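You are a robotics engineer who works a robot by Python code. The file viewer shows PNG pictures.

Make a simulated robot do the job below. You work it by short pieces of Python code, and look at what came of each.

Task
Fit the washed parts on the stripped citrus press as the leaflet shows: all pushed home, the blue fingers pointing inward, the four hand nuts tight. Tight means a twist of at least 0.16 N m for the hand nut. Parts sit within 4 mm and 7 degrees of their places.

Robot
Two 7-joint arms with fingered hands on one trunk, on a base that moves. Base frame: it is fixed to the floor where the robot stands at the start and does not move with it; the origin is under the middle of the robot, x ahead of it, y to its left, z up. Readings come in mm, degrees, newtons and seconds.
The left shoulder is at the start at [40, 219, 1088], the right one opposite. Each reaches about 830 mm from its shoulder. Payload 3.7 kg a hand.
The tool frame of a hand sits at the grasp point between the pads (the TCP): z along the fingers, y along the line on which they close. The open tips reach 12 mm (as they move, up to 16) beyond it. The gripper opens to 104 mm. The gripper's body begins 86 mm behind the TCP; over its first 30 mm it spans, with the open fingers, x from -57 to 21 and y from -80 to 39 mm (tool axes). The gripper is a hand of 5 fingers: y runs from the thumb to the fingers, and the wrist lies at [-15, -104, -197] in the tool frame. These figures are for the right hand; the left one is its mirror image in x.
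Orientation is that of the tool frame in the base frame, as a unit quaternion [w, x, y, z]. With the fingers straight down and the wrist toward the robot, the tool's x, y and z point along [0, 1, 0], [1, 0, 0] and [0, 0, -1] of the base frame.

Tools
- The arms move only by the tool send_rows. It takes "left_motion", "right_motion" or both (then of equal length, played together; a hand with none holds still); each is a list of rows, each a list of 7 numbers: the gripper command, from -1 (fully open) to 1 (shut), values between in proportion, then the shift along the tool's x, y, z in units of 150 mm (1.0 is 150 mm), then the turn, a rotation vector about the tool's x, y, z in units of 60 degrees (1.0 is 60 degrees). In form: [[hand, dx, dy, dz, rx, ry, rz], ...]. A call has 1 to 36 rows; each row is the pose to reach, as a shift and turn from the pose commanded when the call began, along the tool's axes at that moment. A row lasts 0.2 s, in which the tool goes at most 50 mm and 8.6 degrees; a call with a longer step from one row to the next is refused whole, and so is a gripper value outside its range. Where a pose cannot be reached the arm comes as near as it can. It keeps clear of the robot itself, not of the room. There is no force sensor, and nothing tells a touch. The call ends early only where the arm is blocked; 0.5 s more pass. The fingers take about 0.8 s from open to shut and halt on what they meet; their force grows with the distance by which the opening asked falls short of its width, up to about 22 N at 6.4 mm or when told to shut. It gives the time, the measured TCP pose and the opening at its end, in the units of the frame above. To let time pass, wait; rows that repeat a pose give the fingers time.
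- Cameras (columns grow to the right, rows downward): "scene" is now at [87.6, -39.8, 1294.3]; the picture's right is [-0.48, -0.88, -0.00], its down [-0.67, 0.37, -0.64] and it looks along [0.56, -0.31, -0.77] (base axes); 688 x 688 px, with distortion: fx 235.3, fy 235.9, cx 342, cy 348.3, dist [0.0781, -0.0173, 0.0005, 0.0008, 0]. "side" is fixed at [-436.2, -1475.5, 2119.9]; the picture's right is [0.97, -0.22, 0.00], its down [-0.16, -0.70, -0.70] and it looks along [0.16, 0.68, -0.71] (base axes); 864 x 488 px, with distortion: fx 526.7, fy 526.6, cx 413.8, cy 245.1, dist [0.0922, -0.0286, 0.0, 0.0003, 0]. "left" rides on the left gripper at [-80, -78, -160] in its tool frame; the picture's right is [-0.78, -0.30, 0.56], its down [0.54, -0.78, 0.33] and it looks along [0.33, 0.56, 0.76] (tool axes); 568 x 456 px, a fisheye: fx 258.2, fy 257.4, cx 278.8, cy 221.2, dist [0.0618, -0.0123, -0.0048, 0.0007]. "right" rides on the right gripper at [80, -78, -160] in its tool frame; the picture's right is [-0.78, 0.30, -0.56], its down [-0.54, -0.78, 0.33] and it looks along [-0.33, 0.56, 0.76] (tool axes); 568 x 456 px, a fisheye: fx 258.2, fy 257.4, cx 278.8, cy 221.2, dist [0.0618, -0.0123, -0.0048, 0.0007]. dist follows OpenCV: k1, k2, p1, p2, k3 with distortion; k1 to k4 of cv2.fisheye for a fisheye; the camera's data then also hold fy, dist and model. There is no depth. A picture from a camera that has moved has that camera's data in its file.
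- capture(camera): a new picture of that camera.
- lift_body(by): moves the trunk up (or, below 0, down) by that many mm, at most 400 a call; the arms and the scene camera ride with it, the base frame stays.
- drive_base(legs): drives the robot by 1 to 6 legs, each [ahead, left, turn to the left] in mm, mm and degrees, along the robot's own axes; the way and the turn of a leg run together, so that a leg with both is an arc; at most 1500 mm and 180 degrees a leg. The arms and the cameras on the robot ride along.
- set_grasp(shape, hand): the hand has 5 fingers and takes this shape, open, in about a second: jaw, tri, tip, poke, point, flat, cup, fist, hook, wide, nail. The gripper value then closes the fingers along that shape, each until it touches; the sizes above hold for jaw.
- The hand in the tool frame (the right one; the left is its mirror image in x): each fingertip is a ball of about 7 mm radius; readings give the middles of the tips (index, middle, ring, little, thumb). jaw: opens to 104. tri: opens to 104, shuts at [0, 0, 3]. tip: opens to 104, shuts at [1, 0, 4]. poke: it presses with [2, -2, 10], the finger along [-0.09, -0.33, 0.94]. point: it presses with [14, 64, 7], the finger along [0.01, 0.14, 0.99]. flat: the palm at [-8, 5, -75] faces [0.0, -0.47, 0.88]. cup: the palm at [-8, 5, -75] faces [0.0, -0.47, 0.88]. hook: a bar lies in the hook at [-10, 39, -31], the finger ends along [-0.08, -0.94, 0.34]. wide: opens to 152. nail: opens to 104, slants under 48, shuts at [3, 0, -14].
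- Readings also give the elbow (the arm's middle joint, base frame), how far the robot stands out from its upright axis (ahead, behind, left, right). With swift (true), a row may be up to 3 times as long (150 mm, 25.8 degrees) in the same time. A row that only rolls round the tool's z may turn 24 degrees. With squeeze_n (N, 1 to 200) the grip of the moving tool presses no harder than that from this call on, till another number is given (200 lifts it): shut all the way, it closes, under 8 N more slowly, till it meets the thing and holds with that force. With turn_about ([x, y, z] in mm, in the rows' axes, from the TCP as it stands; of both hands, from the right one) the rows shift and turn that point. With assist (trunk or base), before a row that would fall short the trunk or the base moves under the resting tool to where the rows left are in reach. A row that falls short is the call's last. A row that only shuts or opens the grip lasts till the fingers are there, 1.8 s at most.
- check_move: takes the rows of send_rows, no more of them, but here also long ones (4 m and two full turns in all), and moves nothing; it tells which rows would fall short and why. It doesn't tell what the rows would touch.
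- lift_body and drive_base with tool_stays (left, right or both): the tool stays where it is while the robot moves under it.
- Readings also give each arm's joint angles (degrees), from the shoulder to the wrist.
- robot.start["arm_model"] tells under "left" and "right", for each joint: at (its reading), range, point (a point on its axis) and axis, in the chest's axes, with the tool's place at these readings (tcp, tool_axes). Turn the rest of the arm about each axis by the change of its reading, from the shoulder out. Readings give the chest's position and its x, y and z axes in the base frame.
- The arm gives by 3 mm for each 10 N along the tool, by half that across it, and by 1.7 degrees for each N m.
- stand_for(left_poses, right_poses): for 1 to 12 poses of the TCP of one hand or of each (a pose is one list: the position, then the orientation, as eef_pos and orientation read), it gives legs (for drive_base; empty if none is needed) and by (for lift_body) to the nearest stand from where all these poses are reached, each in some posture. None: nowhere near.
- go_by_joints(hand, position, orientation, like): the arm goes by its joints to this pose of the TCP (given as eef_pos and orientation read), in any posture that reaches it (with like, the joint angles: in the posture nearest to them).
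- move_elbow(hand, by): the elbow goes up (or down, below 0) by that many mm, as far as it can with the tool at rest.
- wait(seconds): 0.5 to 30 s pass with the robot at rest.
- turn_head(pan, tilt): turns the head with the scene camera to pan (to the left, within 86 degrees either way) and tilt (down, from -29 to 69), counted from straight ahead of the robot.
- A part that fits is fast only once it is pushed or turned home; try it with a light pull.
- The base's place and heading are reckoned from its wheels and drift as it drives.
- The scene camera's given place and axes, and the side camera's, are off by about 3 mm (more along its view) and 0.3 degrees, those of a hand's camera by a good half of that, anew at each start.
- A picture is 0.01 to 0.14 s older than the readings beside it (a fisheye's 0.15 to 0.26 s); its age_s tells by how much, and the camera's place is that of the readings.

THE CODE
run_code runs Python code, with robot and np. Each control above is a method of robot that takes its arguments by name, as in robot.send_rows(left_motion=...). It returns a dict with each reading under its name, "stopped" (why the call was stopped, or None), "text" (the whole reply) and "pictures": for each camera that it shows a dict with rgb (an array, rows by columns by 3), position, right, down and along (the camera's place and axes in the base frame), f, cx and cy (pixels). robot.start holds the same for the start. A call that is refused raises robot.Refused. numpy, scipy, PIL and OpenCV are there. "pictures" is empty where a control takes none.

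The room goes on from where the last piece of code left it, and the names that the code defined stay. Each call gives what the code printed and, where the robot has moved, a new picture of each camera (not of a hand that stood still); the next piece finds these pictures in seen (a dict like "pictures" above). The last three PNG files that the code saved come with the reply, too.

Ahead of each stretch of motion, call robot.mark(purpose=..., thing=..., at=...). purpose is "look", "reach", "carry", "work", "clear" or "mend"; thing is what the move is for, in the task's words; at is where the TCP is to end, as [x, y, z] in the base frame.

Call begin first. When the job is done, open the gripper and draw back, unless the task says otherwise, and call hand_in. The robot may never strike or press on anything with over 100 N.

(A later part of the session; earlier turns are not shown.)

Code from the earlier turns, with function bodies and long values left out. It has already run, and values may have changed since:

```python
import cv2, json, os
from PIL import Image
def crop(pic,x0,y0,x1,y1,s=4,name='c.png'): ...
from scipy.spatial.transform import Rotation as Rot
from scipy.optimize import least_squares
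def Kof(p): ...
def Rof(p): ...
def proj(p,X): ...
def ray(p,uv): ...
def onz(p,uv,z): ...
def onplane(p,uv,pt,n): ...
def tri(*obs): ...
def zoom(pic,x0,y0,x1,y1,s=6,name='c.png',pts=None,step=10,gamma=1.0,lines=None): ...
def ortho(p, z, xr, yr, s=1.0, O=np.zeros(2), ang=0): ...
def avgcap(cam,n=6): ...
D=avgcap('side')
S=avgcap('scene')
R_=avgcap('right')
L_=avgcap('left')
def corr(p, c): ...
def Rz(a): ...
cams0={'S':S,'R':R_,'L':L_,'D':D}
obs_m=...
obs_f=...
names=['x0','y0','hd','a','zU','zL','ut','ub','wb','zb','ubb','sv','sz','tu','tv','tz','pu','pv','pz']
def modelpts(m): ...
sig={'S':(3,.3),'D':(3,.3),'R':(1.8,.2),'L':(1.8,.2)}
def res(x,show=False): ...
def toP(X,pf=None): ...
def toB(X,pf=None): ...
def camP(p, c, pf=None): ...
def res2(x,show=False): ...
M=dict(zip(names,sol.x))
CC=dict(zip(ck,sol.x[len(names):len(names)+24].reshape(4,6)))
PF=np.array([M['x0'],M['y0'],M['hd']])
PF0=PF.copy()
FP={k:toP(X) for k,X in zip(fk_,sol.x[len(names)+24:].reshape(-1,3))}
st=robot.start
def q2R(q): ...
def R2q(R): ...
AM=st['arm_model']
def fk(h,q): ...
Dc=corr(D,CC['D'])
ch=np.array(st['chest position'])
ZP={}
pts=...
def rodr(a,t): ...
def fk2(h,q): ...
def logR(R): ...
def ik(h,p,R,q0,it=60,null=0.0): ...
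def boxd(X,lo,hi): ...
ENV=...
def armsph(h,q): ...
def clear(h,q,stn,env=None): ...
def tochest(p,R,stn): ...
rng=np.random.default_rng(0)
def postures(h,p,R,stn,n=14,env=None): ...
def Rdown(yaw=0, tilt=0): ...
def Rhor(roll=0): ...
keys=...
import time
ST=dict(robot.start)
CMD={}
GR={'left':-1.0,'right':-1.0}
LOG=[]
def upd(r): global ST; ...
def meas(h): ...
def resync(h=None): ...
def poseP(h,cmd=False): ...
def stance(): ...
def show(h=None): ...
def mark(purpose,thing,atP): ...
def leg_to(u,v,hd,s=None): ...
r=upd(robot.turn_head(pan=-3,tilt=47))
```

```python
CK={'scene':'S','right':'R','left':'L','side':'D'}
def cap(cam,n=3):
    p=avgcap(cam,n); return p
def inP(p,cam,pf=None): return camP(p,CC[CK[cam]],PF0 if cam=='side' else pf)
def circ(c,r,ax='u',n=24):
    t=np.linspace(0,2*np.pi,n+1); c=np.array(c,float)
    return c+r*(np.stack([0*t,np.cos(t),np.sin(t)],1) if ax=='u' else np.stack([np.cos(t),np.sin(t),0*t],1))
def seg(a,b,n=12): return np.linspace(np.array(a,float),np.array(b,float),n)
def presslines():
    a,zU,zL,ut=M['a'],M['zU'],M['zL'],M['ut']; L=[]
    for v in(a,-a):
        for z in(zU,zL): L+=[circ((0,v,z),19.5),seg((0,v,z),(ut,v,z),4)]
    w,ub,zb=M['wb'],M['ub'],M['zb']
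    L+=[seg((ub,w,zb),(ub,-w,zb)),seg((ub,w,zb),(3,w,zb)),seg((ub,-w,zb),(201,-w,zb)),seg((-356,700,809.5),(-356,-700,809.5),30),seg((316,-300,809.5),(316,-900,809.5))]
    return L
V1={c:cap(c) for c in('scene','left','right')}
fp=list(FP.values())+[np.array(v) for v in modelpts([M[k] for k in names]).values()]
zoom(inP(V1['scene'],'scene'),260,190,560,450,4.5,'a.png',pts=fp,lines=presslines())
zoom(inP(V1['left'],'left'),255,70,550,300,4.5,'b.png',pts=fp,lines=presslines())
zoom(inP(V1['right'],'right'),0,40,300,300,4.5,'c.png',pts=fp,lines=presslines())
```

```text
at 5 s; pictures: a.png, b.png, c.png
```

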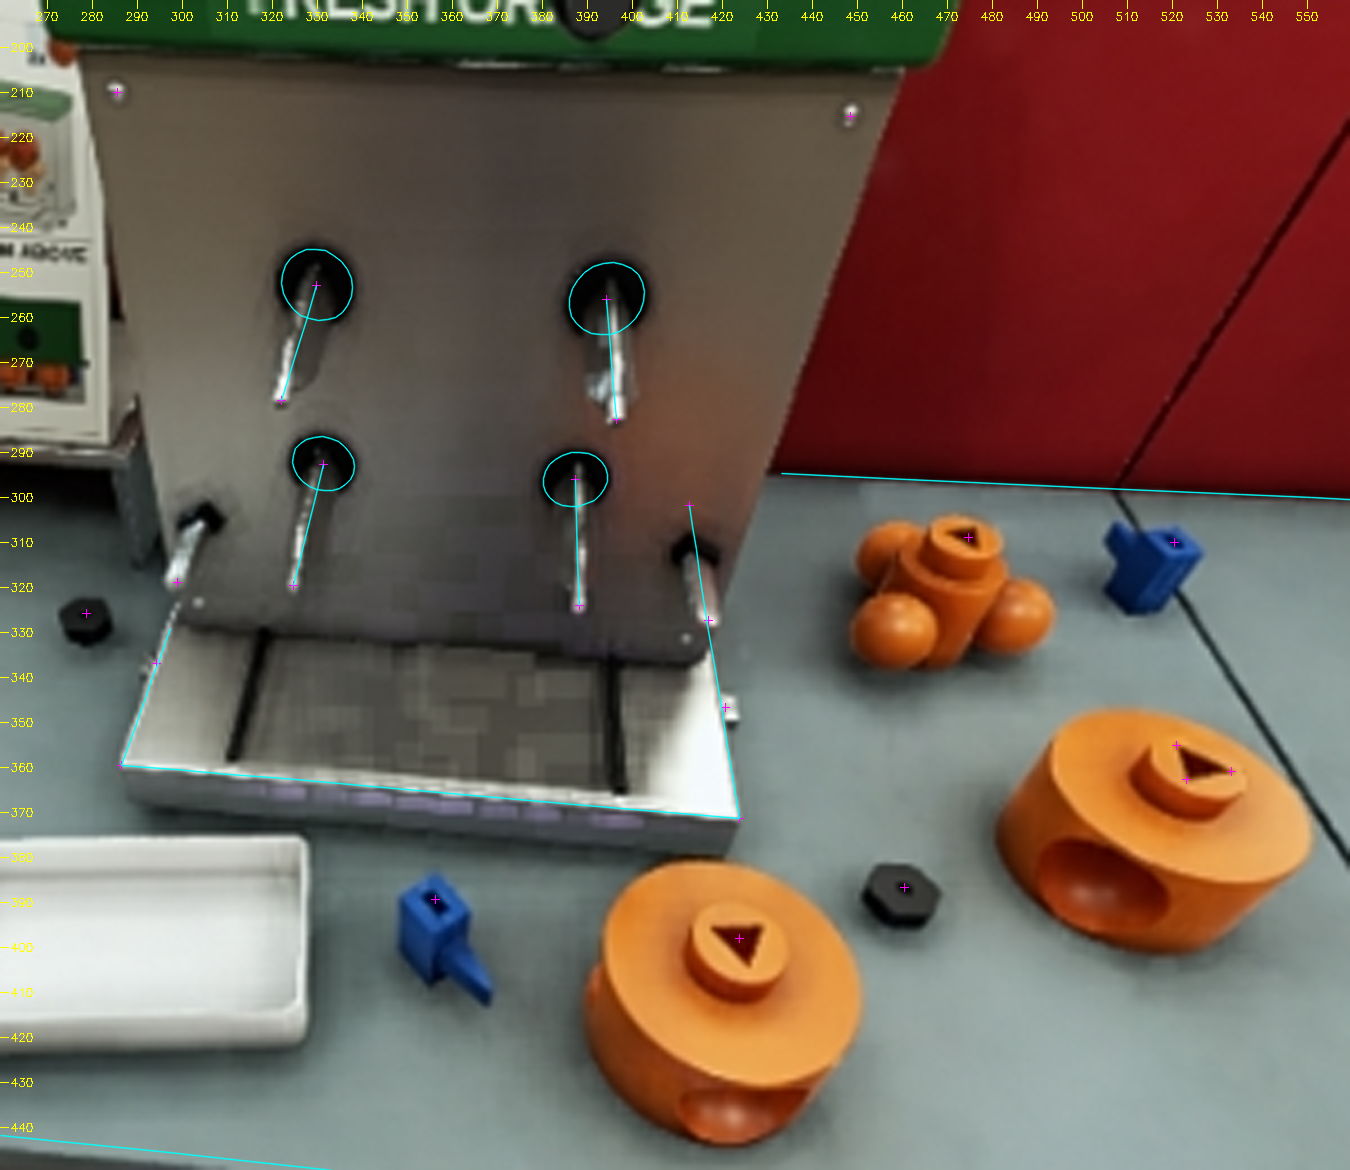

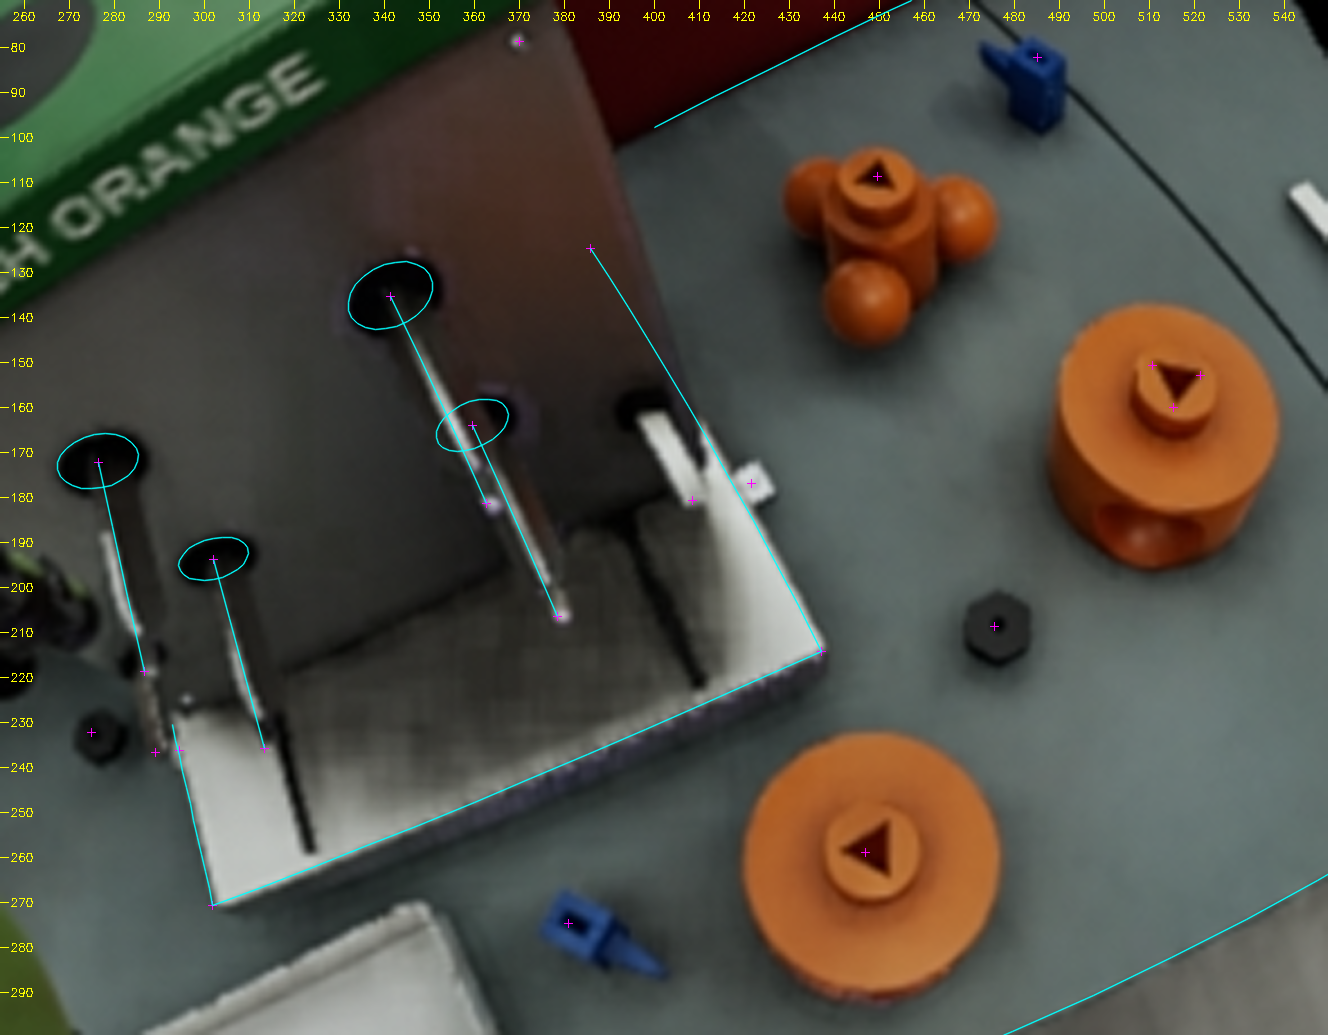

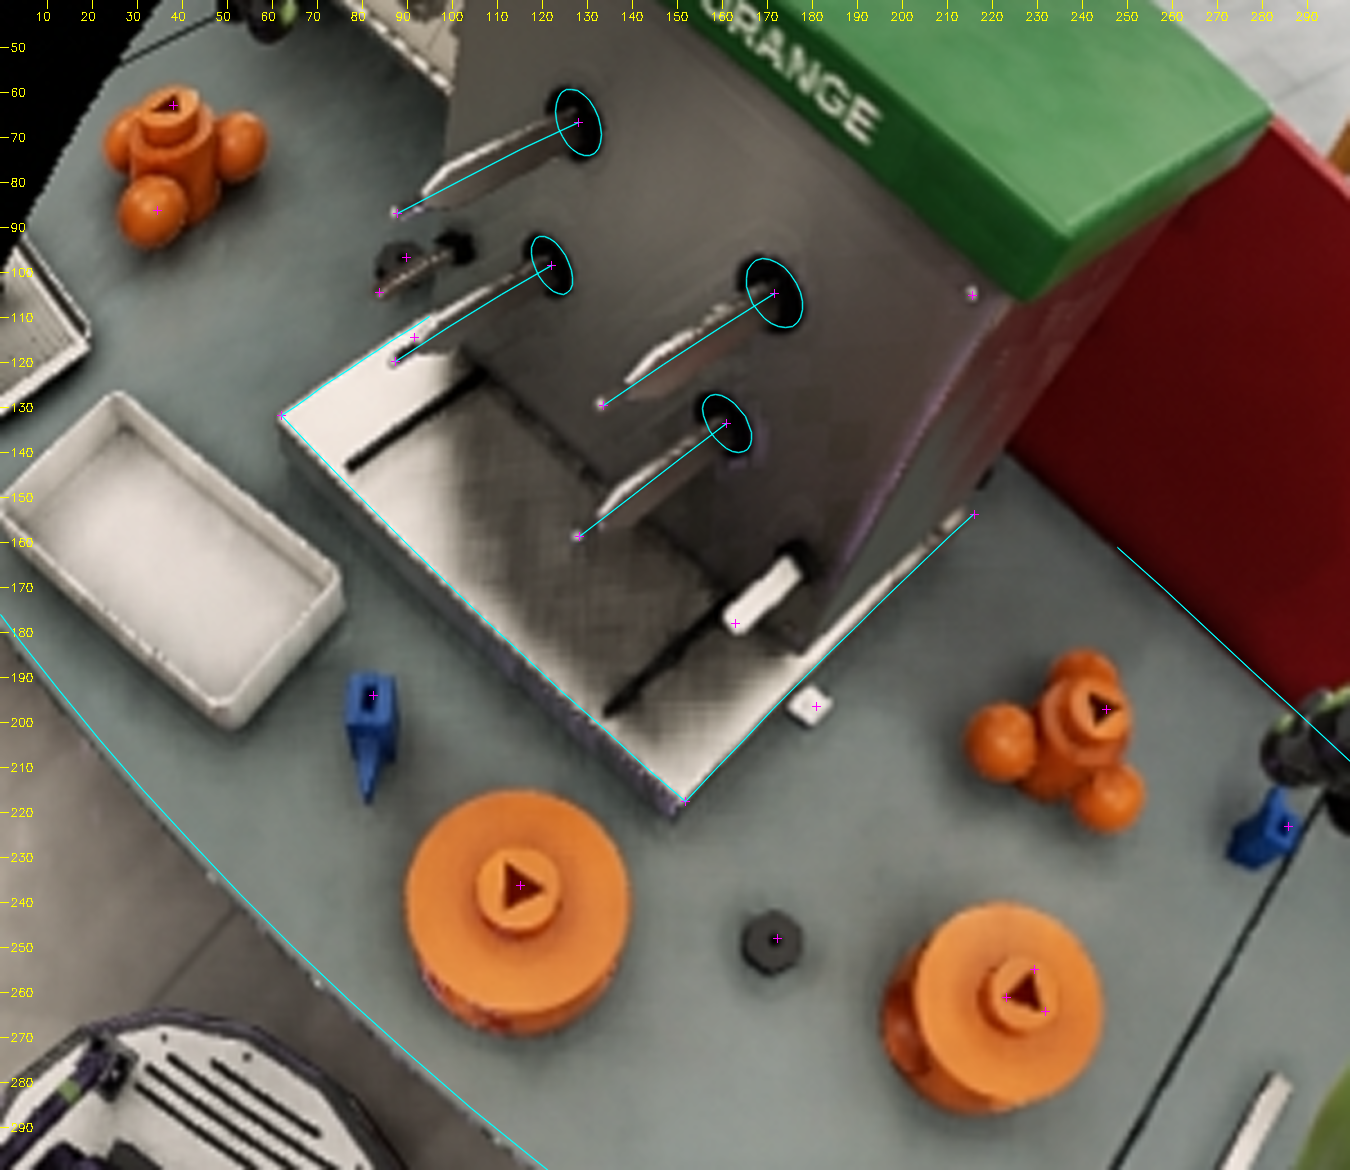

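```python
VIEWS=[] # (cam, picture, stand index, {point:uv})
for c,cam in zip('SRLD',('scene','right','left','side')):
    o={k:v[c] for k,v in {**obs_m,**obs_f}.items() if c in v}; VIEWS.append((cam,cams0[c],0,o))
VIEWS.append(('scene',V1['scene'],1,{'baseFL':(286.3,359.5),'baseFR':(423.8,371.3),'ULr':(329.8,252.8),'URr':(394.5,255.6),'LLr':(331.2,292.4),'LRr':(387.5,295.8),'scL':(285.2,209.7),'scR':(448.6,215),'ULt':(321.8,278.7),'LRt':(388.2,324),'d1':(423.8,398.2),'nut2':(460.2,386.7),'b1':(356.1,389.2),'b2':(520.2,310),'d2a':(520.9,355.1),'d2b':(533.5,361.3),'d2c':(522.5,363),'nut1':(278.5,325.6)}))
VIEWS.append(('left',V1['left'],1,{'baseFL':(302.5,271),'baseFR':(438,214.3),'ULr':(277.8,172.3),'URr':(342.4,135.3),'LLr':(303,194),'URt':(364,181.6),'LRt':(379.6,206.3),'scR':(369.8,78.6),'d1':(448.3,258.3),'nut2':(476.3,208.5),'b1':(382.5,275),'b2':(485.2,82),'rR':(449.5,108.7),'d2a':(510.9,150.4),'d2b':(521.8,152.5),'d2c':(516.2,159.6),'nut1':(276,232.5),'tabR':(422,177)}))
VIEWS.append(('right',V1['right'],1,{'baseFL':(61.3,132),'baseFR':(151.3,217.7),'ULr':(127.3,66.5),'URr':(171,104.3),'LLr':(121.4,98.3),'LRr':(160.3,133.5),'URt':(133,129.4),'LRt':(127.6,158.7),'ULt':(87.2,86.6),'scR':(215.5,104.8),'d1':(114.6,236.8),'nut2':(171.4,248.3),'b1':(81.8,194.3),'rR':(244.4,197.2),'rL':(37.4,63),'rLb1':(33.6,86.5),'tabR':(179.6,196.3)}))
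PFS=[PF0.copy(),PF0.copy()]
MN=names[3:]
def bundle(verbose=True):
    global M,CC,FP,PF,PF0,PFS
    mk=set(modelpts([M[k] for k in names])); free=sorted({k for v in VIEWS for k in v[3] if k not in mk})
    for k in free:
        if k not in FP: FP[k]=tri(*[(camP(v[1],CC[CK[v[0]]],PFS[v[2]]),v[3][k]) for v in VIEWS if k in v[3]])[0]
    n1=len(MN); n2=n1+24; n3=n2+3*len(PFS); n4=n3+6*len(VIEWS)
    x0=np.concatenate([[M[k] for k in MN],np.concatenate([CC[c] for c in 'SRLD']),np.concatenate(PFS),np.zeros(6*len(VIEWS)),np.concatenate([FP[k] for k in free])])
    def rs(x,sh=False):
        pts={k:np.array(v) for k,v in modelpts([0,0,0]+list(x[:n1])).items()}; pts.update(zip(free,x[n4:].reshape(-1,3)))
        cc=dict(zip('SRLD',x[n1:n2].reshape(4,6))); pfs=x[n2:n3].reshape(-1,3); dv=x[n3:n4].reshape(-1,6); r=[]
        for i,(cam,p,si,o) in enumerate(VIEWS):
            q=camP(p,cc[CK[cam]]+dv[i],pfs[si]); ks=list(o); e=proj(q,[pts[k] for k in ks])-np.array([o[k] for k in ks]); r.append(e.ravel()/.4)
            r.append(dv[i]/np.array([.4,.4,.4,.06,.06,.06]))
            if sh:
                for k,ee in zip(ks,e):
                    if np.abs(ee).max()>.9: print(i,cam,k,ee)
        for c in 'SRLD': r.append(cc[c]/np.repeat(sig[c],3))
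        r.append(np.array([pts['nut1'][2]-pts['nut2'][2],pts['b1'][2]-pts['b2'][2]]+[pts[k][2]-pts['rL'][2] for k in('rR','d1','d2a','d2b','d2c')])/.3)
        return np.concatenate(r)
    s=least_squares(rs,x0,loss='soft_l1',max_nfev=25); x=s.x; rs(x,verbose)
    M.update(zip(MN,x[:n1])); CC=dict(zip('SRLD',x[n1:n2].reshape(4,6))); PFS=list(x[n2:n3].reshape(-1,3)); PF=PFS[-1].copy(); PF0=PFS[0].copy()
    FP.update(zip(free,x[n4:].reshape(-1,3)))
    if verbose:
        print({k:round(float(M[k]),1) for k in MN}); print({k:np.round(v,2).tolist() for k,v in CC.items()}); print([np.round(p,2).tolist() for p in PFS]); print({k:np.round(v,1).tolist() for k,v in FP.items()})
bundle()
def vw(i): return camP(VIEWS[i][1],CC[CK[VIEWS[i][0]]],PFS[VIEWS[i][2]])
def rect(c,a,b,yaw,z):
    P=np.array([[a,b,0],[a,-b,0],[-a,-b,0],[-a,b,0],[a,b,0]])/2@Rz(yaw).T+[c[0],c[1],z]; return np.concatenate([seg(P[i],P[i+1],8) for i in range(4)])
ims=[ortho(vw(i),848,(-340,-150),(40,320),2.4) for i in(0,1,2,4,6,3)]
Image.fromarray(np.vstack([np.hstack(ims[0:2]),np.hstack(ims[2:4]),np.hstack(ims[4:6])])).save('a.png')
```

```text
0 scene b1 [0.2 1.2]
{'a': 78.1, 'zU': 1113.4, 'zL': 1001.1, 'ut': -117.8, 'ub': -130.7, 'wb': 198.2, 'zb': 848.3, 'ubb': 201.0, 'sv': 172.5, 'sz': 1201.5, 'tu': 0.9, 'tv': 213.0, 'tz': 813.1, 'pu': -68.6, 'pv': 161.5, 'pz': 954.7}
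{'S': [3.61, 4.76, -4.7, 0.34, -0.07, -0.44], 'R': [0.85, -1.16, 1.39, -0.07, 0.08, 0.06], 'L': [-0.07, 0.25, 0.07, -0.14, 0.1, -0.2], 'D': [-2.42, -0.54, 0.28, -0.07, -0.15, 0.09]}
[[401.27, -326.51, -24.81], [400.75, -326.13, -24.74]]
{'nut1': [40.9, 277.4, 822.6], 'nut2': [-152.5, -298.6, 822.6], 'd2a': [-88.4, -434.9, 900.2], 'd2b': [-106.3, -456.4, 900.1], 'd2c': [-115.1, -430.0, 900.1], 'b2': [166.6, -547.9, 860.8], 'b1': [-220.8, -13.5, 860.9], 'rL': [-52.1, 479.5, 900.1], 'rR': [104.1, -370.8, 900.0], 'd1': [-251.9, -169.8, 900.0], 'rLb1': [-91.0, 445.8, 837.7]}
at 5 s; pictures: a.png
```

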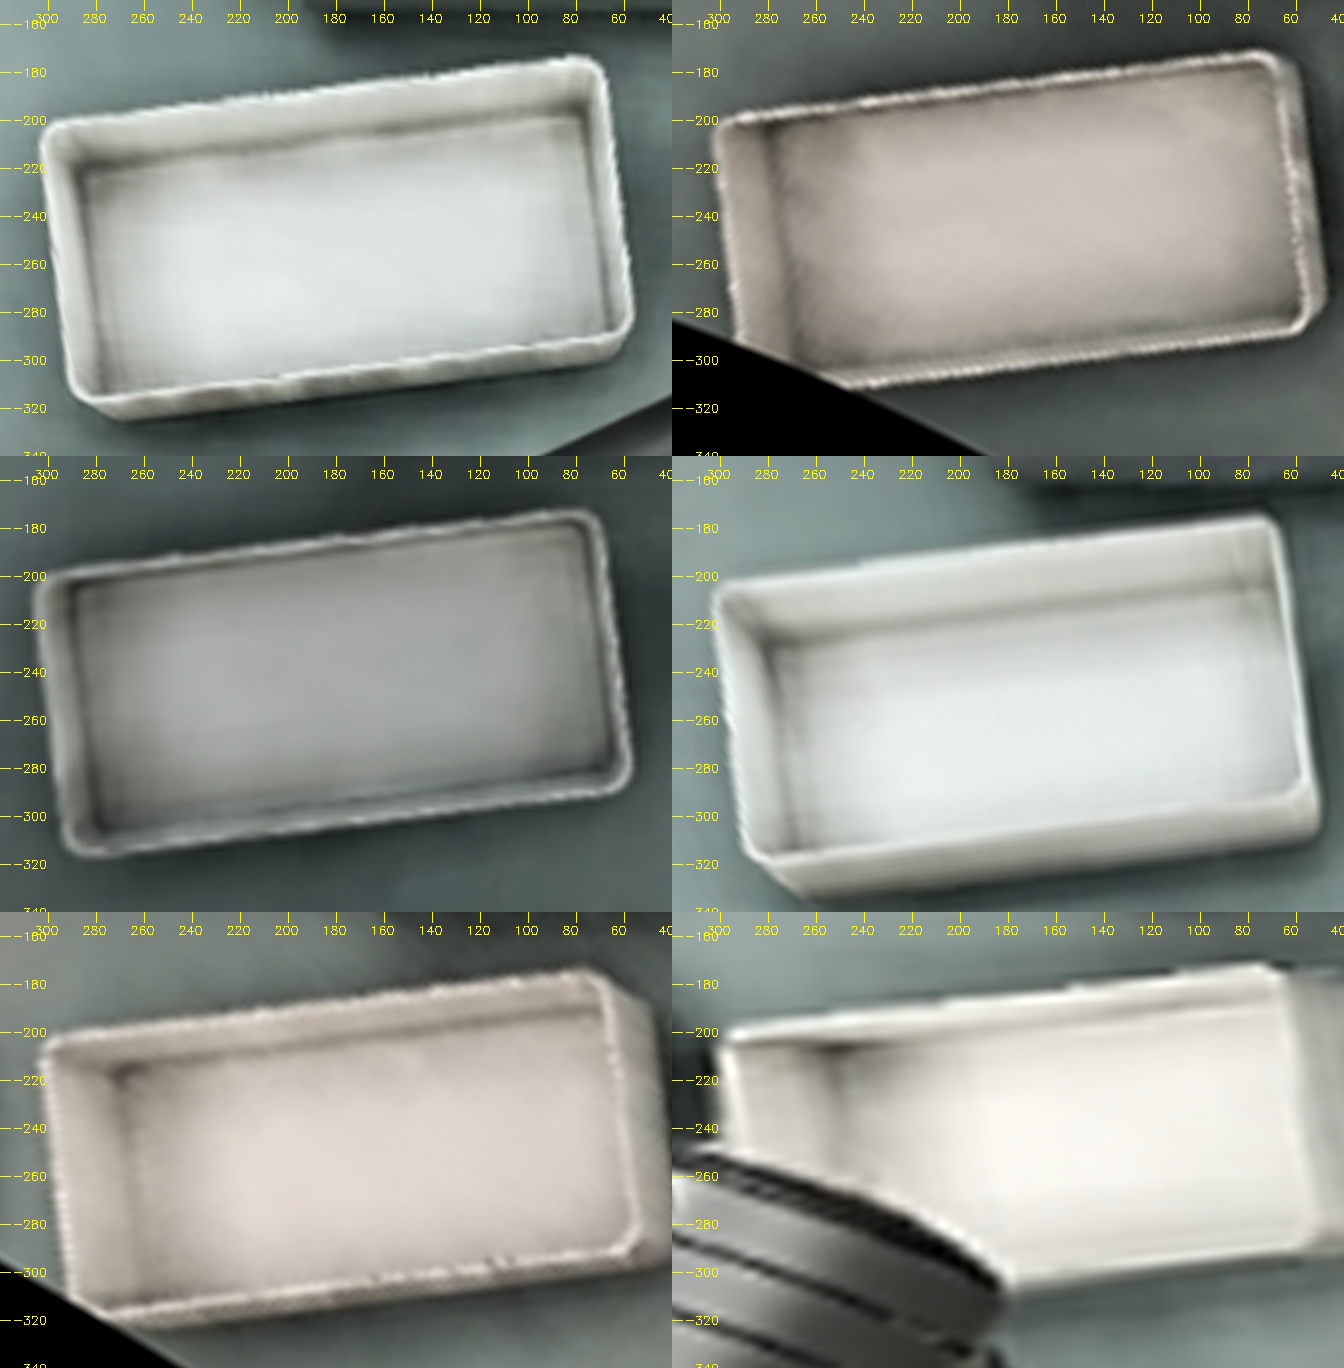

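```python
from scipy.spatial.transform import Slerp
def gw(w,full=104.): return float(np.clip(1-2*w/full,-1,1))
def plan(h,wps,start=None,smooth=True):
    # wps: (p,R,grip or None,mm per row[,deg per row]) in the press frame -> list of (p,R,g)
    p,R=poseP(h,True) if start is None else start[:2]; g=GR[h] if start is None else start[2]; out=[]; p0,R0=p,R
    for w in wps:
        p1=p if w[0] is None else np.array(w[0],float); R1=R if w[1] is None else w[1]; g1=g if w[2] is None else w[2]
        rv=logR(R.T@R1); n=max(1,int(np.ceil(np.linalg.norm(p1-p)/w[3]-1e-6)),int(np.ceil(np.degrees(np.linalg.norm(rv))/(w[4] if len(w)>4 else 8.0)-1e-6)))
        for i in range(1,n+1): t=i/n; out.append((p+(p1-p)*t,R@Rot.from_rotvec(rv*t).as_matrix(),g+(g1-g)*t))
        p,R,g=p1,R1,g1
    if smooth and len(out)>2:
        E=[(p0,R0,0)]*2+out+[out[-1]]*2; o2=[]
        for i in range(2,len(E)-1):
            a,b,c=E[i-1],E[i],E[i+1]; o2.append((.25*a[0]+.5*b[0]+.25*c[0],b[1]@Rot.from_rotvec(.25*logR(b[1].T@a[1])+.25*logR(b[1].T@c[1])).as_matrix(),b[2]))
        out=o2
    return out
def torows(h,seq):
    p0,R0=poseP(h,True); rows=[]; prev=np.zeros(3)
    for p,R,g in seq:
        rv=logR(R0.T@R); n=np.linalg.norm(rv)
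        if n>1e-6:
            alt=rv*(1-2*np.pi/n)
            if np.linalg.norm(alt-prev)<np.linalg.norm(rv-prev): rv=alt
        prev=rv; rows.append([float(np.clip(g,-1,1))]+[float(a) for a in R0.T@(p-p0)/150]+[float(a) for a in np.degrees(rv)/60])
    return rows
def chk(**seqs):
    r=robot.check_move(**{h+'_motion':torows(h,s) for h,s in seqs.items()}); print('check:',r['text']); return r
def run(kw=None,**seqs):
    n=max(len(s) for s in seqs.values()); seqs={h:list(s)+[s[-1]]*(n-len(s)) for h,s in seqs.items()}
    for i in range(0,n,36):
        part={h:s[i:i+36] for h,s in seqs.items()}; c0=np.array(ST['chest position'])
        r=upd(robot.send_rows(**{h+'_motion':torows(h,s) for h,s in part.items()},**(kw or{})))
        for h,s in part.items(): CMD[h]=(toB(s[-1][0]),Rz(PF[2])@s[-1][1]); GR[h]=s[-1][2]
        extra=[l for l in r['text'].split('\n') if l.split(':')[0] not in r and l.strip()]
        if extra: print('text:',extra)
        if r.get('stopped'):
            for h in part: resync(h)
            break
    return r
def hold(h,g,n=1):
    p,R=poseP(h,True); return [(p,R,g)]*n
tubC=np.array([-243.5,180.5]); tubYaw=7.0
gp=np.array([*(tubC+Rz(tubYaw)[:2,:2]@[-56.8,0]),826])
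s=plan('left',[(gp+[10,0,150],Rdown(tubYaw),gw(40),45),(gp+[0,0,55],None,None,35)])
print(len(s)); chk(left=s)
```

```text
13
check: every row is in reach
left fingertips at the last pose, as now bent (base frame): [[254.0, -65.0, 880.0], [260.0, -49.0, 879.0], [266.0, -33.0, 883.0], [268.0, -18.0, 902.0], [144.0, -23.0, 881.0]]
at 5 s; pictures: scene, side
```

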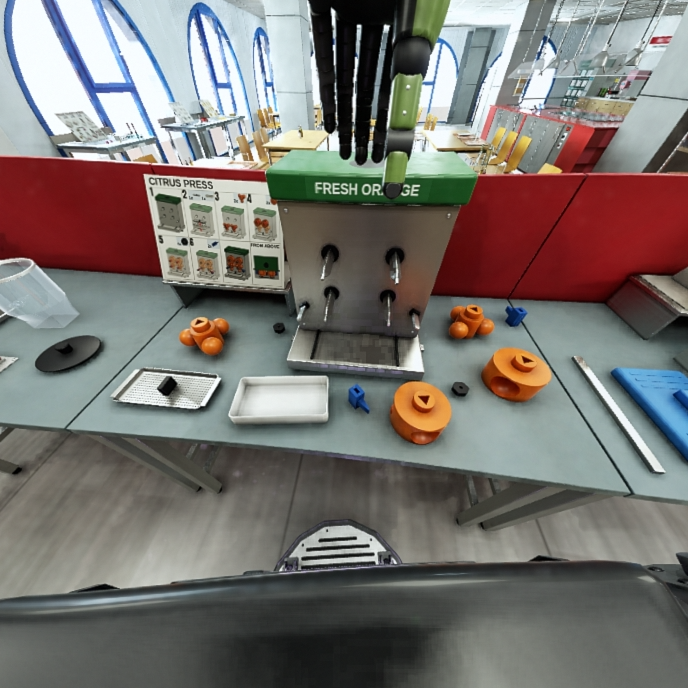

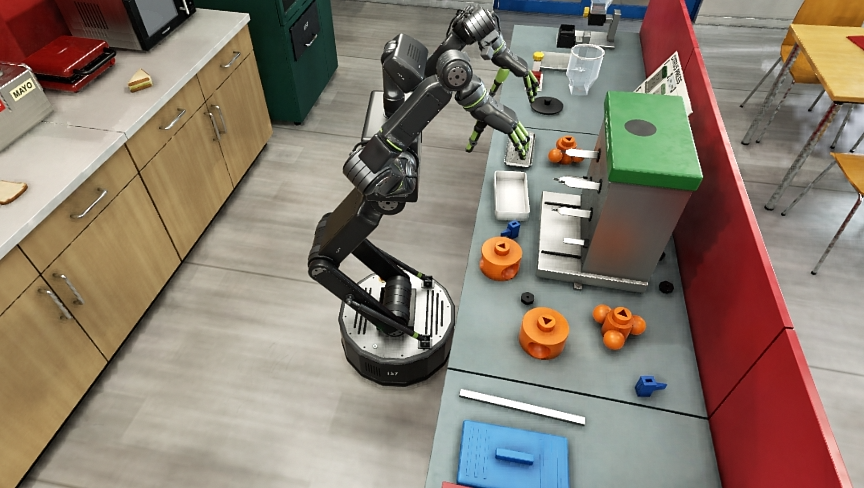

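```python
mark('reach','juice tub',gp)
r=run(left=s); show('left'); print(r['text'])
def look(cam,n=2):
    p=avgcap(cam,n); q=inP(p,cam); q['raw']=p; return q
A=look('left')
zoom(A,150,60,568,456,3,'a.png',lines=[rect(tubC,116,236,tubYaw,844.5)]+presslines(),pts=[gp],step=20)
```

```text
left P [-301.4  175.4  883.3] err [-1.5  1.8  2.3] [0.  0.  0.1] w 41.0 q [  98.   44. -120.  138.   37.  -75.  105.] elb [-447.8  450.7 1193.1] (116, 'counter', 186)
stance [-655.5  -17.7    8.9 1166. ] t 8.7
time: 8.7
left_eef_pos: [200.4, -40.7, 883.3]
left_orientation: [0.0, 0.807, 0.59, 0.0]
left_width: 41.0
left_shape: jaw
left_fingertips: [[-5.6, 27.2, 4.4], [10.7, 27.0, 4.1], [26.6, 29.0, -0.8], [42.6, 29.9, -12.2], [0.0, -27.9, 2.7]]
left_joint angles: [98.3, 44.0, -120.5, 137.5, 36.8, -75.1, 105.2]
left_elbow: [182.7, 270.6, 1193.1]
right_eef_pos: [-32.8, -527.5, 1400.8]
right_orientation: [0.0, 0.798, 0.603, 0.001]
right_width: 103.8
right_shape: jaw
right_fingertips: [[6.4, 58.4, 3.2], [-10.8, 58.6, 3.9], [-28.0, 58.7, 0.0], [-43.0, 57.2, -19.4], [-0.5, -58.7, 1.7]]
right_joint angles: [15.2, 130.1, 33.2, 79.4, -54.2, 100.8, -167.9]
right_elbow: [-327.8, -503.1, 1377.0]
left joints allow a turn about the tool's z of: [60.0, -80.0]
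trunk travel left (down, up): [-405.0, 66.0]
robot x, y, heading: [-204.7, -66.8, -15.8]
stands out: [445.0, 342.0, 500.0, 530.0]
chest position: [-202.0, -67.9, 1166.0]
chest axes: [[0.9615, -0.2748, -0.0007], [0.2748, 0.9615, 0.0007], [0.0004, -0.0009, 1.0]]
head pan, tilt: [-3.0, 47.1]
at 9 s; pictures: scene, left, side, a.png
```

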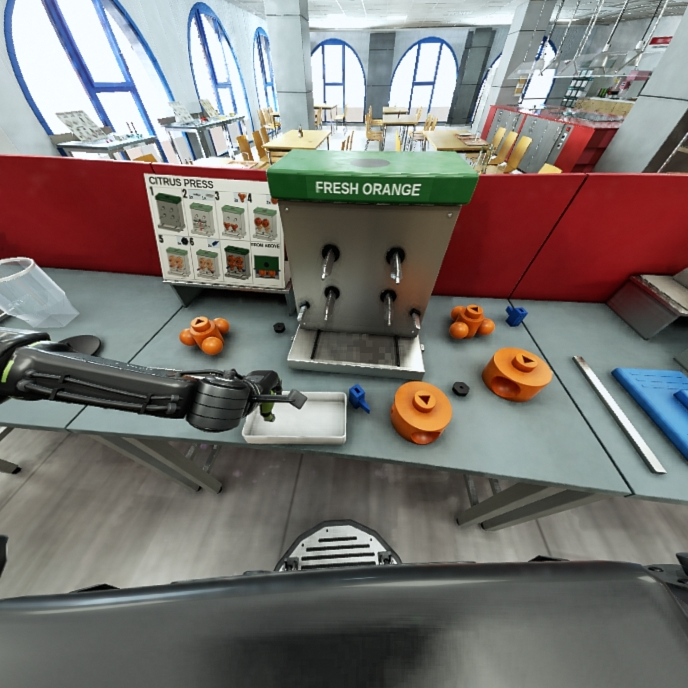

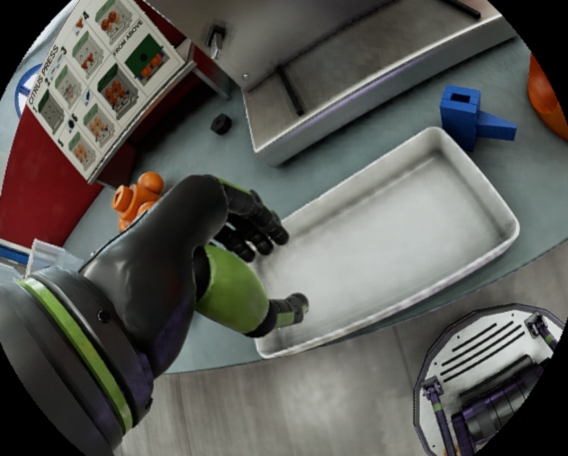

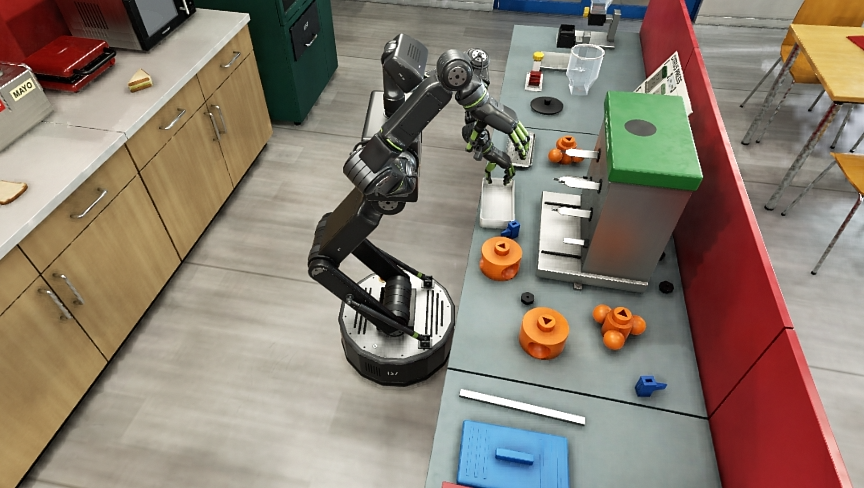

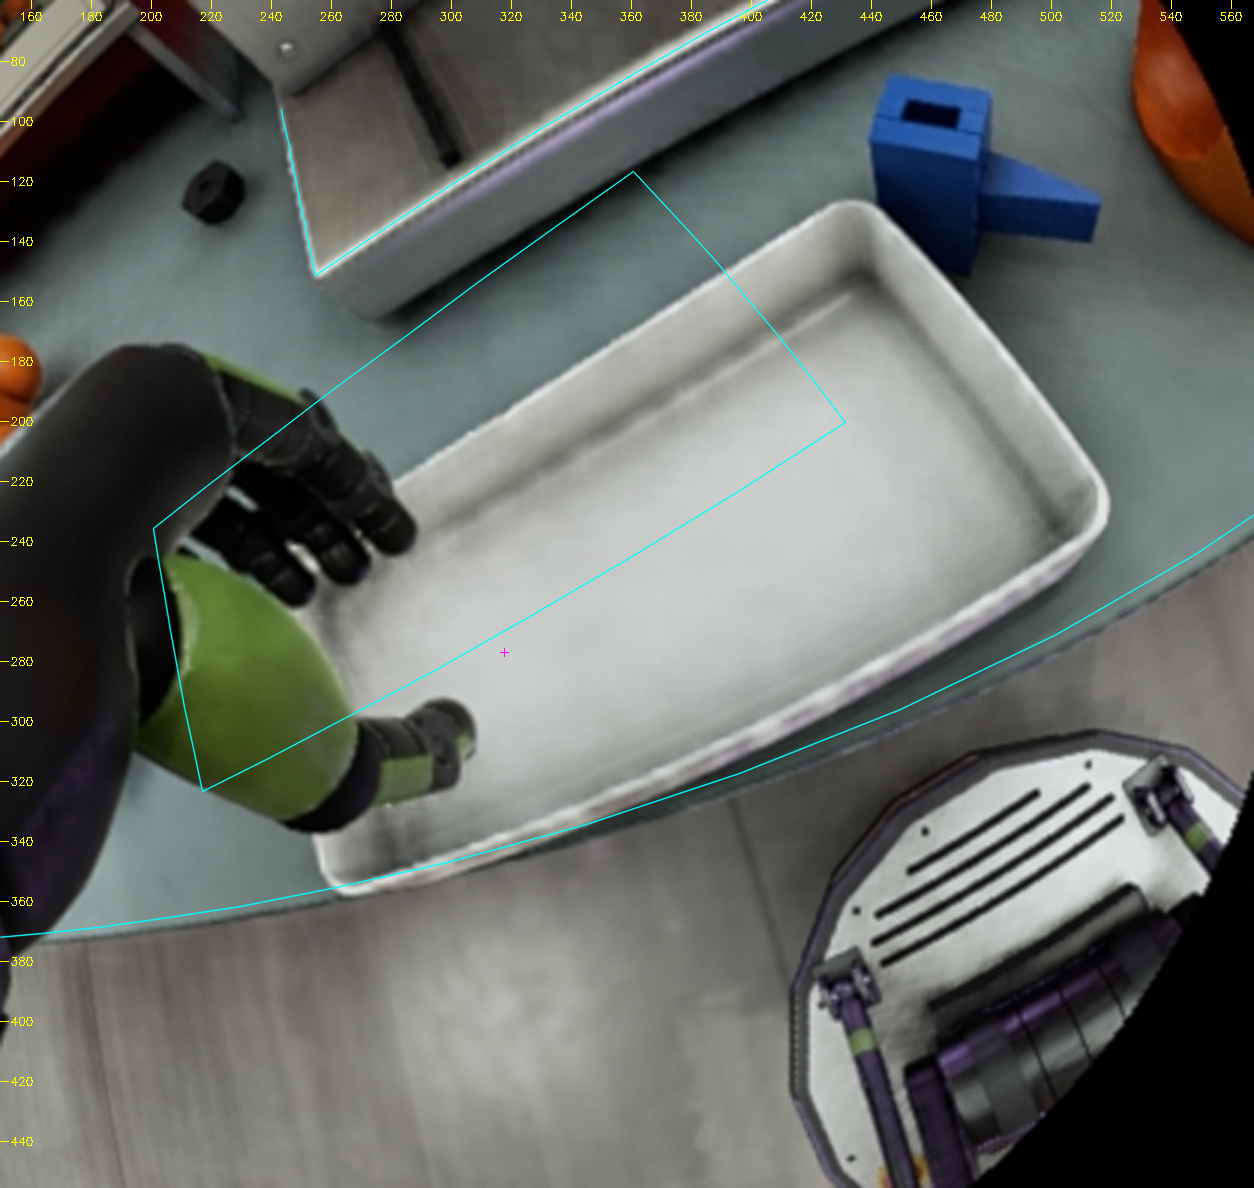

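```python
B=look('scene'); C=look('right'); Dn=look('side')
ims=[ortho(q,844.5,(-380,-190),(-40,270),2.2) for q in(A,B,C,Dn)]
Image.fromarray(np.vstack([np.hstack(ims[0:2]),np.hstack(ims[2:4])])).save('a.png')
df=np.abs(Dn['rgb'].astype(int)-D['rgb'].astype(int)).max(2); Image.fromarray(cv2.resize(np.clip(df[100:430,450:720]*4,0,255).astype(np.uint8),None,fx=3,fy=3)).save('b.png')
zoom(A,10,0,200,185,7,'c.png')
```

```text
at 9 s; pictures: a.png, b.png, c.png
```

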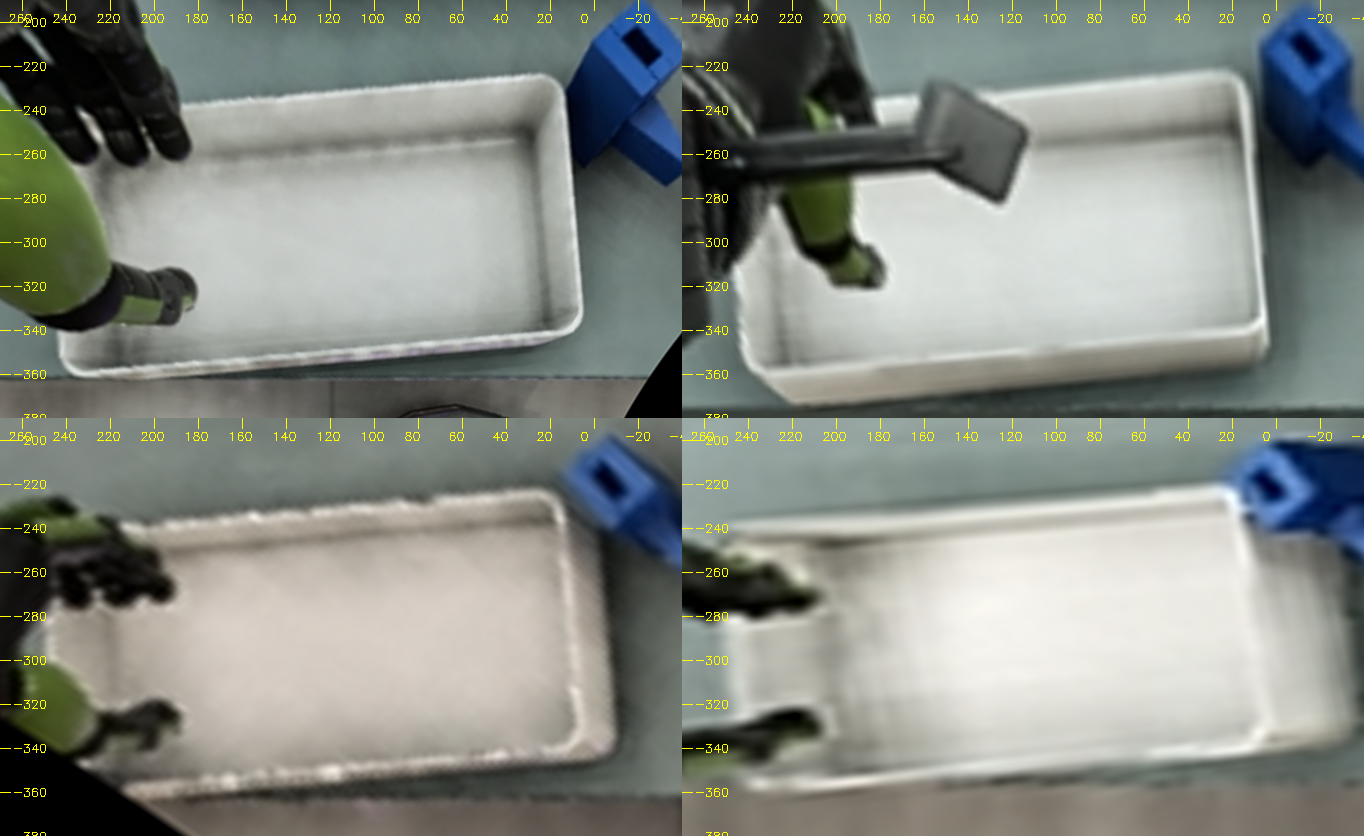

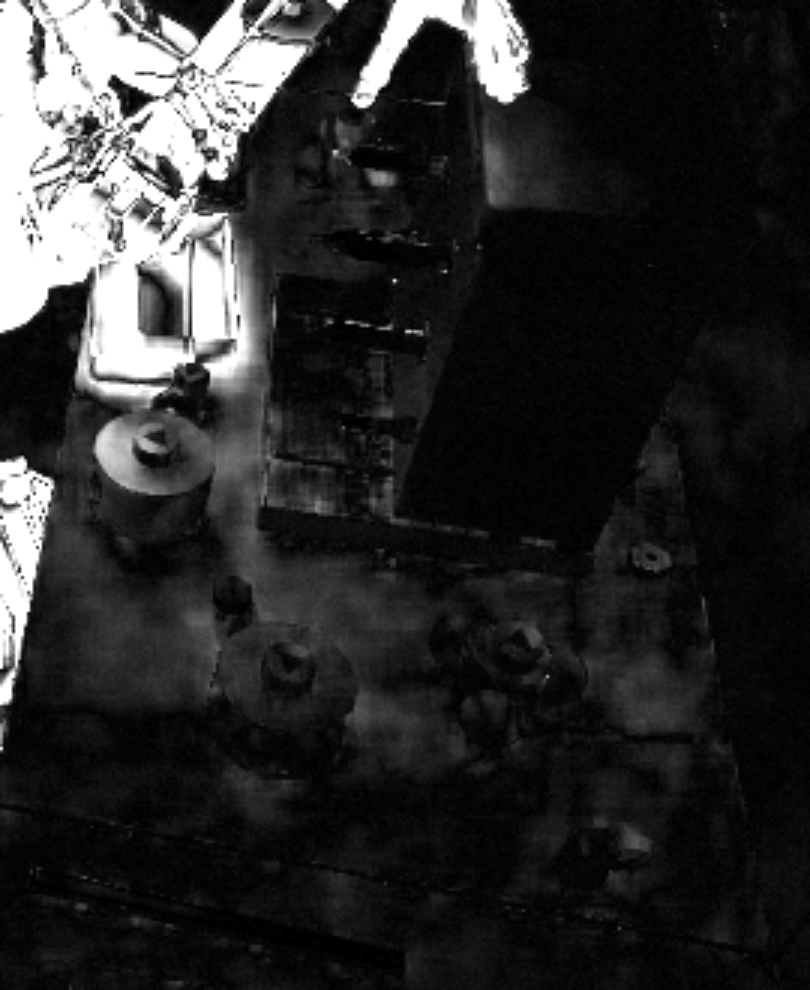

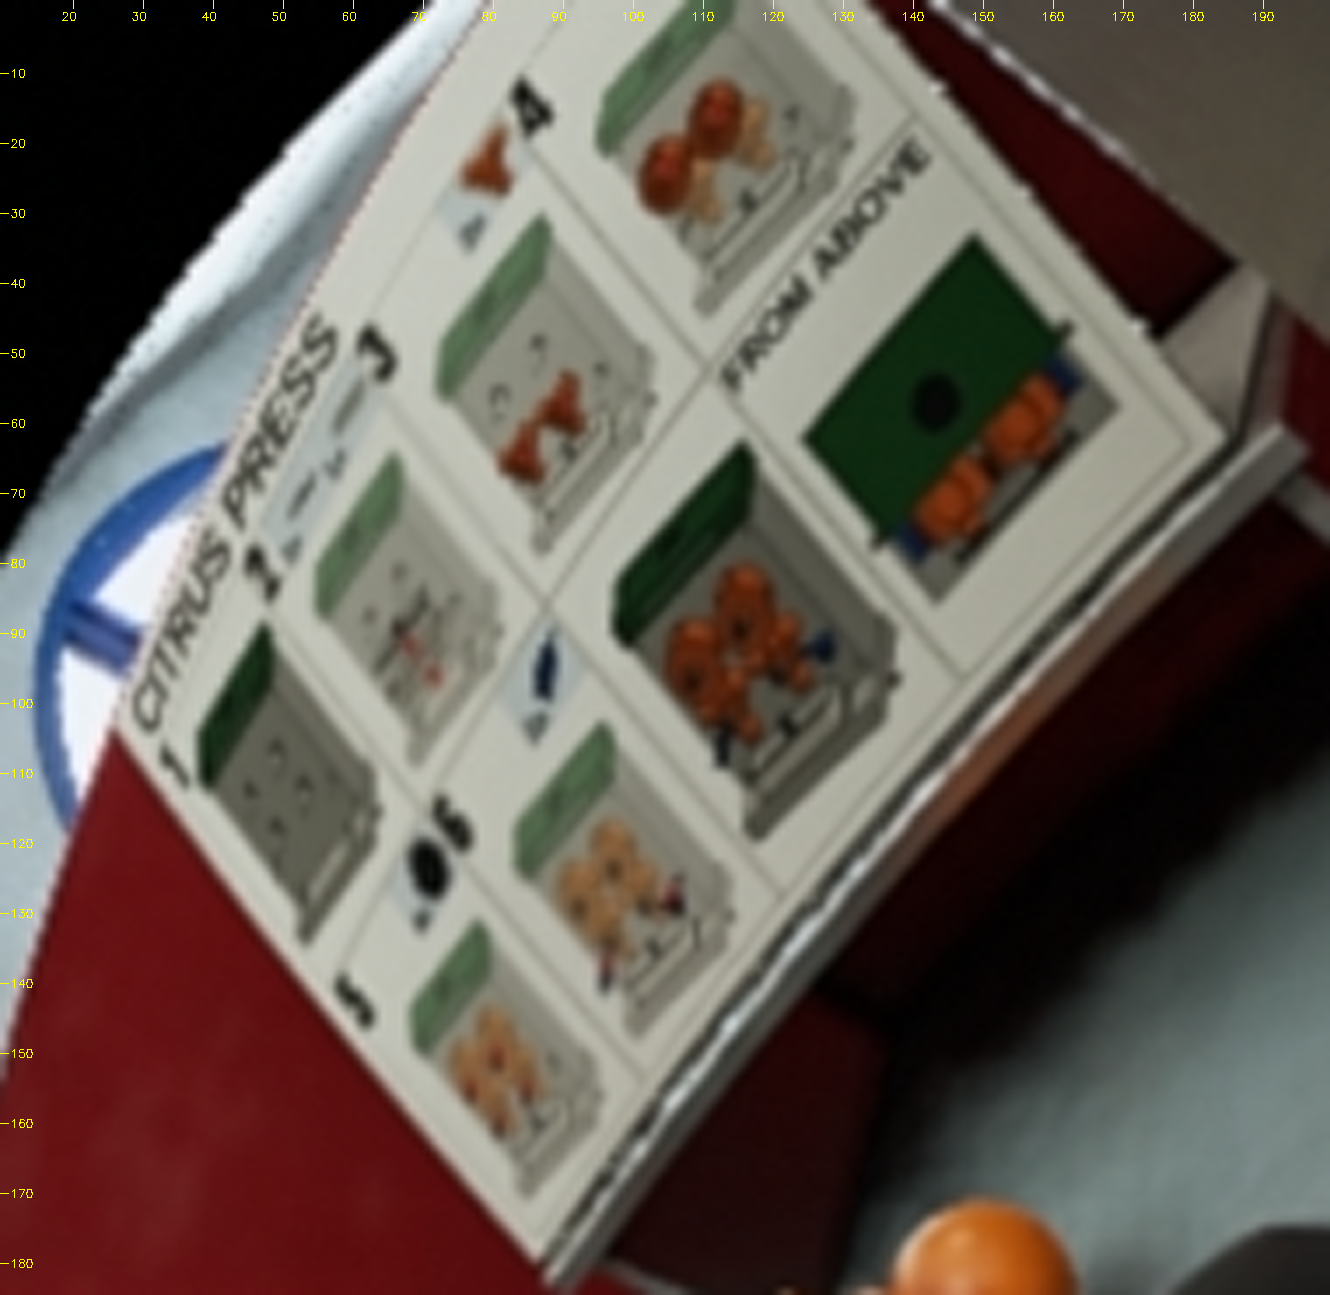

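```python
from scipy.ndimage import map_coordinates, gaussian_filter
def chan(q,w=None):
    im=q['rgb'].astype(float); return im.mean(2) if w is None else im@np.array(w,float)
def edgefit(model,x0,views,rng_=(4,2.5,1.5),prior=None,thr=4,verbose=True):
    # model(x,i)-> list of (points Nx3 ordered, sign); sign +1: brighter to the right of the travel direction in the picture, 0: any
    x=np.array(x0,float); ims=[gaussian_filter(chan(q,w),.5) for q,w in views]
    for rg in rng_:
        T=[]
        for i,(q,w) in enumerate(views):
            for j,(P,sg) in enumerate(model(x,i)):
                uv=proj(q,P); t=np.gradient(uv,axis=0); t/=np.linalg.norm(t,axis=1)[:,None]+1e-9; n=np.stack([-t[:,1],t[:,0]],1)
                ss=np.arange(-rg-.5,rg+.51,.25); X=uv[:,None]+n[:,None]*ss[None,:,None]
                v=map_coordinates(ims[i],[X[...,1],X[...,0]],order=3,mode='nearest'); g=v[:,4:]-v[:,:-4]; g=np.abs(g) if sg==0 else g*sg
                k=g.argmax(1); ok=(g.max(1)>thr)&(k>0)&(k<g.shape[1]-1)&(uv[:,0]>2)&(uv[:,1]>2)&(uv[:,0]<ims[i].shape[1]-3)&(uv[:,1]<ims[i].shape[0]-3)
                kk=np.clip(k,1,g.shape[1]-2); ar=np.arange(len(k)); a,b,c=g[ar,kk-1],g[ar,kk],g[ar,kk+1]; d=.5*(a-c)/np.minimum(a-2*b+c,-1e-6)
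                T.append((i,j,ok,uv+n*(ss[kk+2]+.25*np.clip(d,-1,1))[:,None],n))
        def rs(x):
            ms=[model(x,i) for i in range(len(views))]
            r=[(((proj(views[i][0],ms[i][j][0])-tg)*n).sum(1))[ok]/.4 for i,j,ok,tg,n in T]
            if prior is not None: r.append((x-np.array(x0))/np.array(prior))
            return np.concatenate(r)
        s=least_squares(rs,x,loss='cauchy',x_scale=1.0); x=s.x
    if verbose:
        r=rs(x); print('edgefit',np.round(x,2).tolist(),'n',len(r),'med',round(float(np.median(np.abs(r))*.4),2))
    return x
def tubm(x,i):
    c,yaw,a,b,z=x[:2],x[2],x[3]/2,x[4]/2,x[5]; T=lambda P:P@Rz(yaw).T+[c[0],c[1],z]
    far=T(seg((a,45,0),(a,-b+12,0),20)); rt=T(seg((a-12,-b,0),(-a+12,-b,0),12)); lf=T(seg((-a+12,b,0),(-a+30,b,0),5)); nr=T(seg((-a,70,0),(-a,b-12,0),6))
    return [(far,1),(rt,1),(lf,1),(nr,1)] if i==0 else [(far,1),(lf,1)] 
x=edgefit(tubm,[-291.5,127.5,5,117,237,844.5],[(A,None),(B,None),(C,None)],prior=[20,20,10,3,3,2])
tubC,tubYaw=x[:2],x[2]
gp=np.array([*(tubC+Rz(tubYaw)[:2,:2]@[-x[3]/2+1.5,0]),825.5]); print(gp)
s=plan('left',[(gp+[0,0,45],Rdown(tubYaw),gw(40),35),(gp,None,None,20)])
r=chk(left=s)
```

```text
edgefit [-291.24, 128.52, 4.88, 120.98, 241.3, 842.52] n 89 med 0.13
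[-350.   123.5  825.5]
check: every row is in reach
left fingertips at the last pose, as now bent (base frame): [[157.0, -80.0, 824.0], [163.0, -64.0, 824.0], [169.0, -50.0, 828.0], [176.0, -35.0, 840.0], [107.0, -56.0, 825.0]]
at 9 s; pictures: scene, side
```

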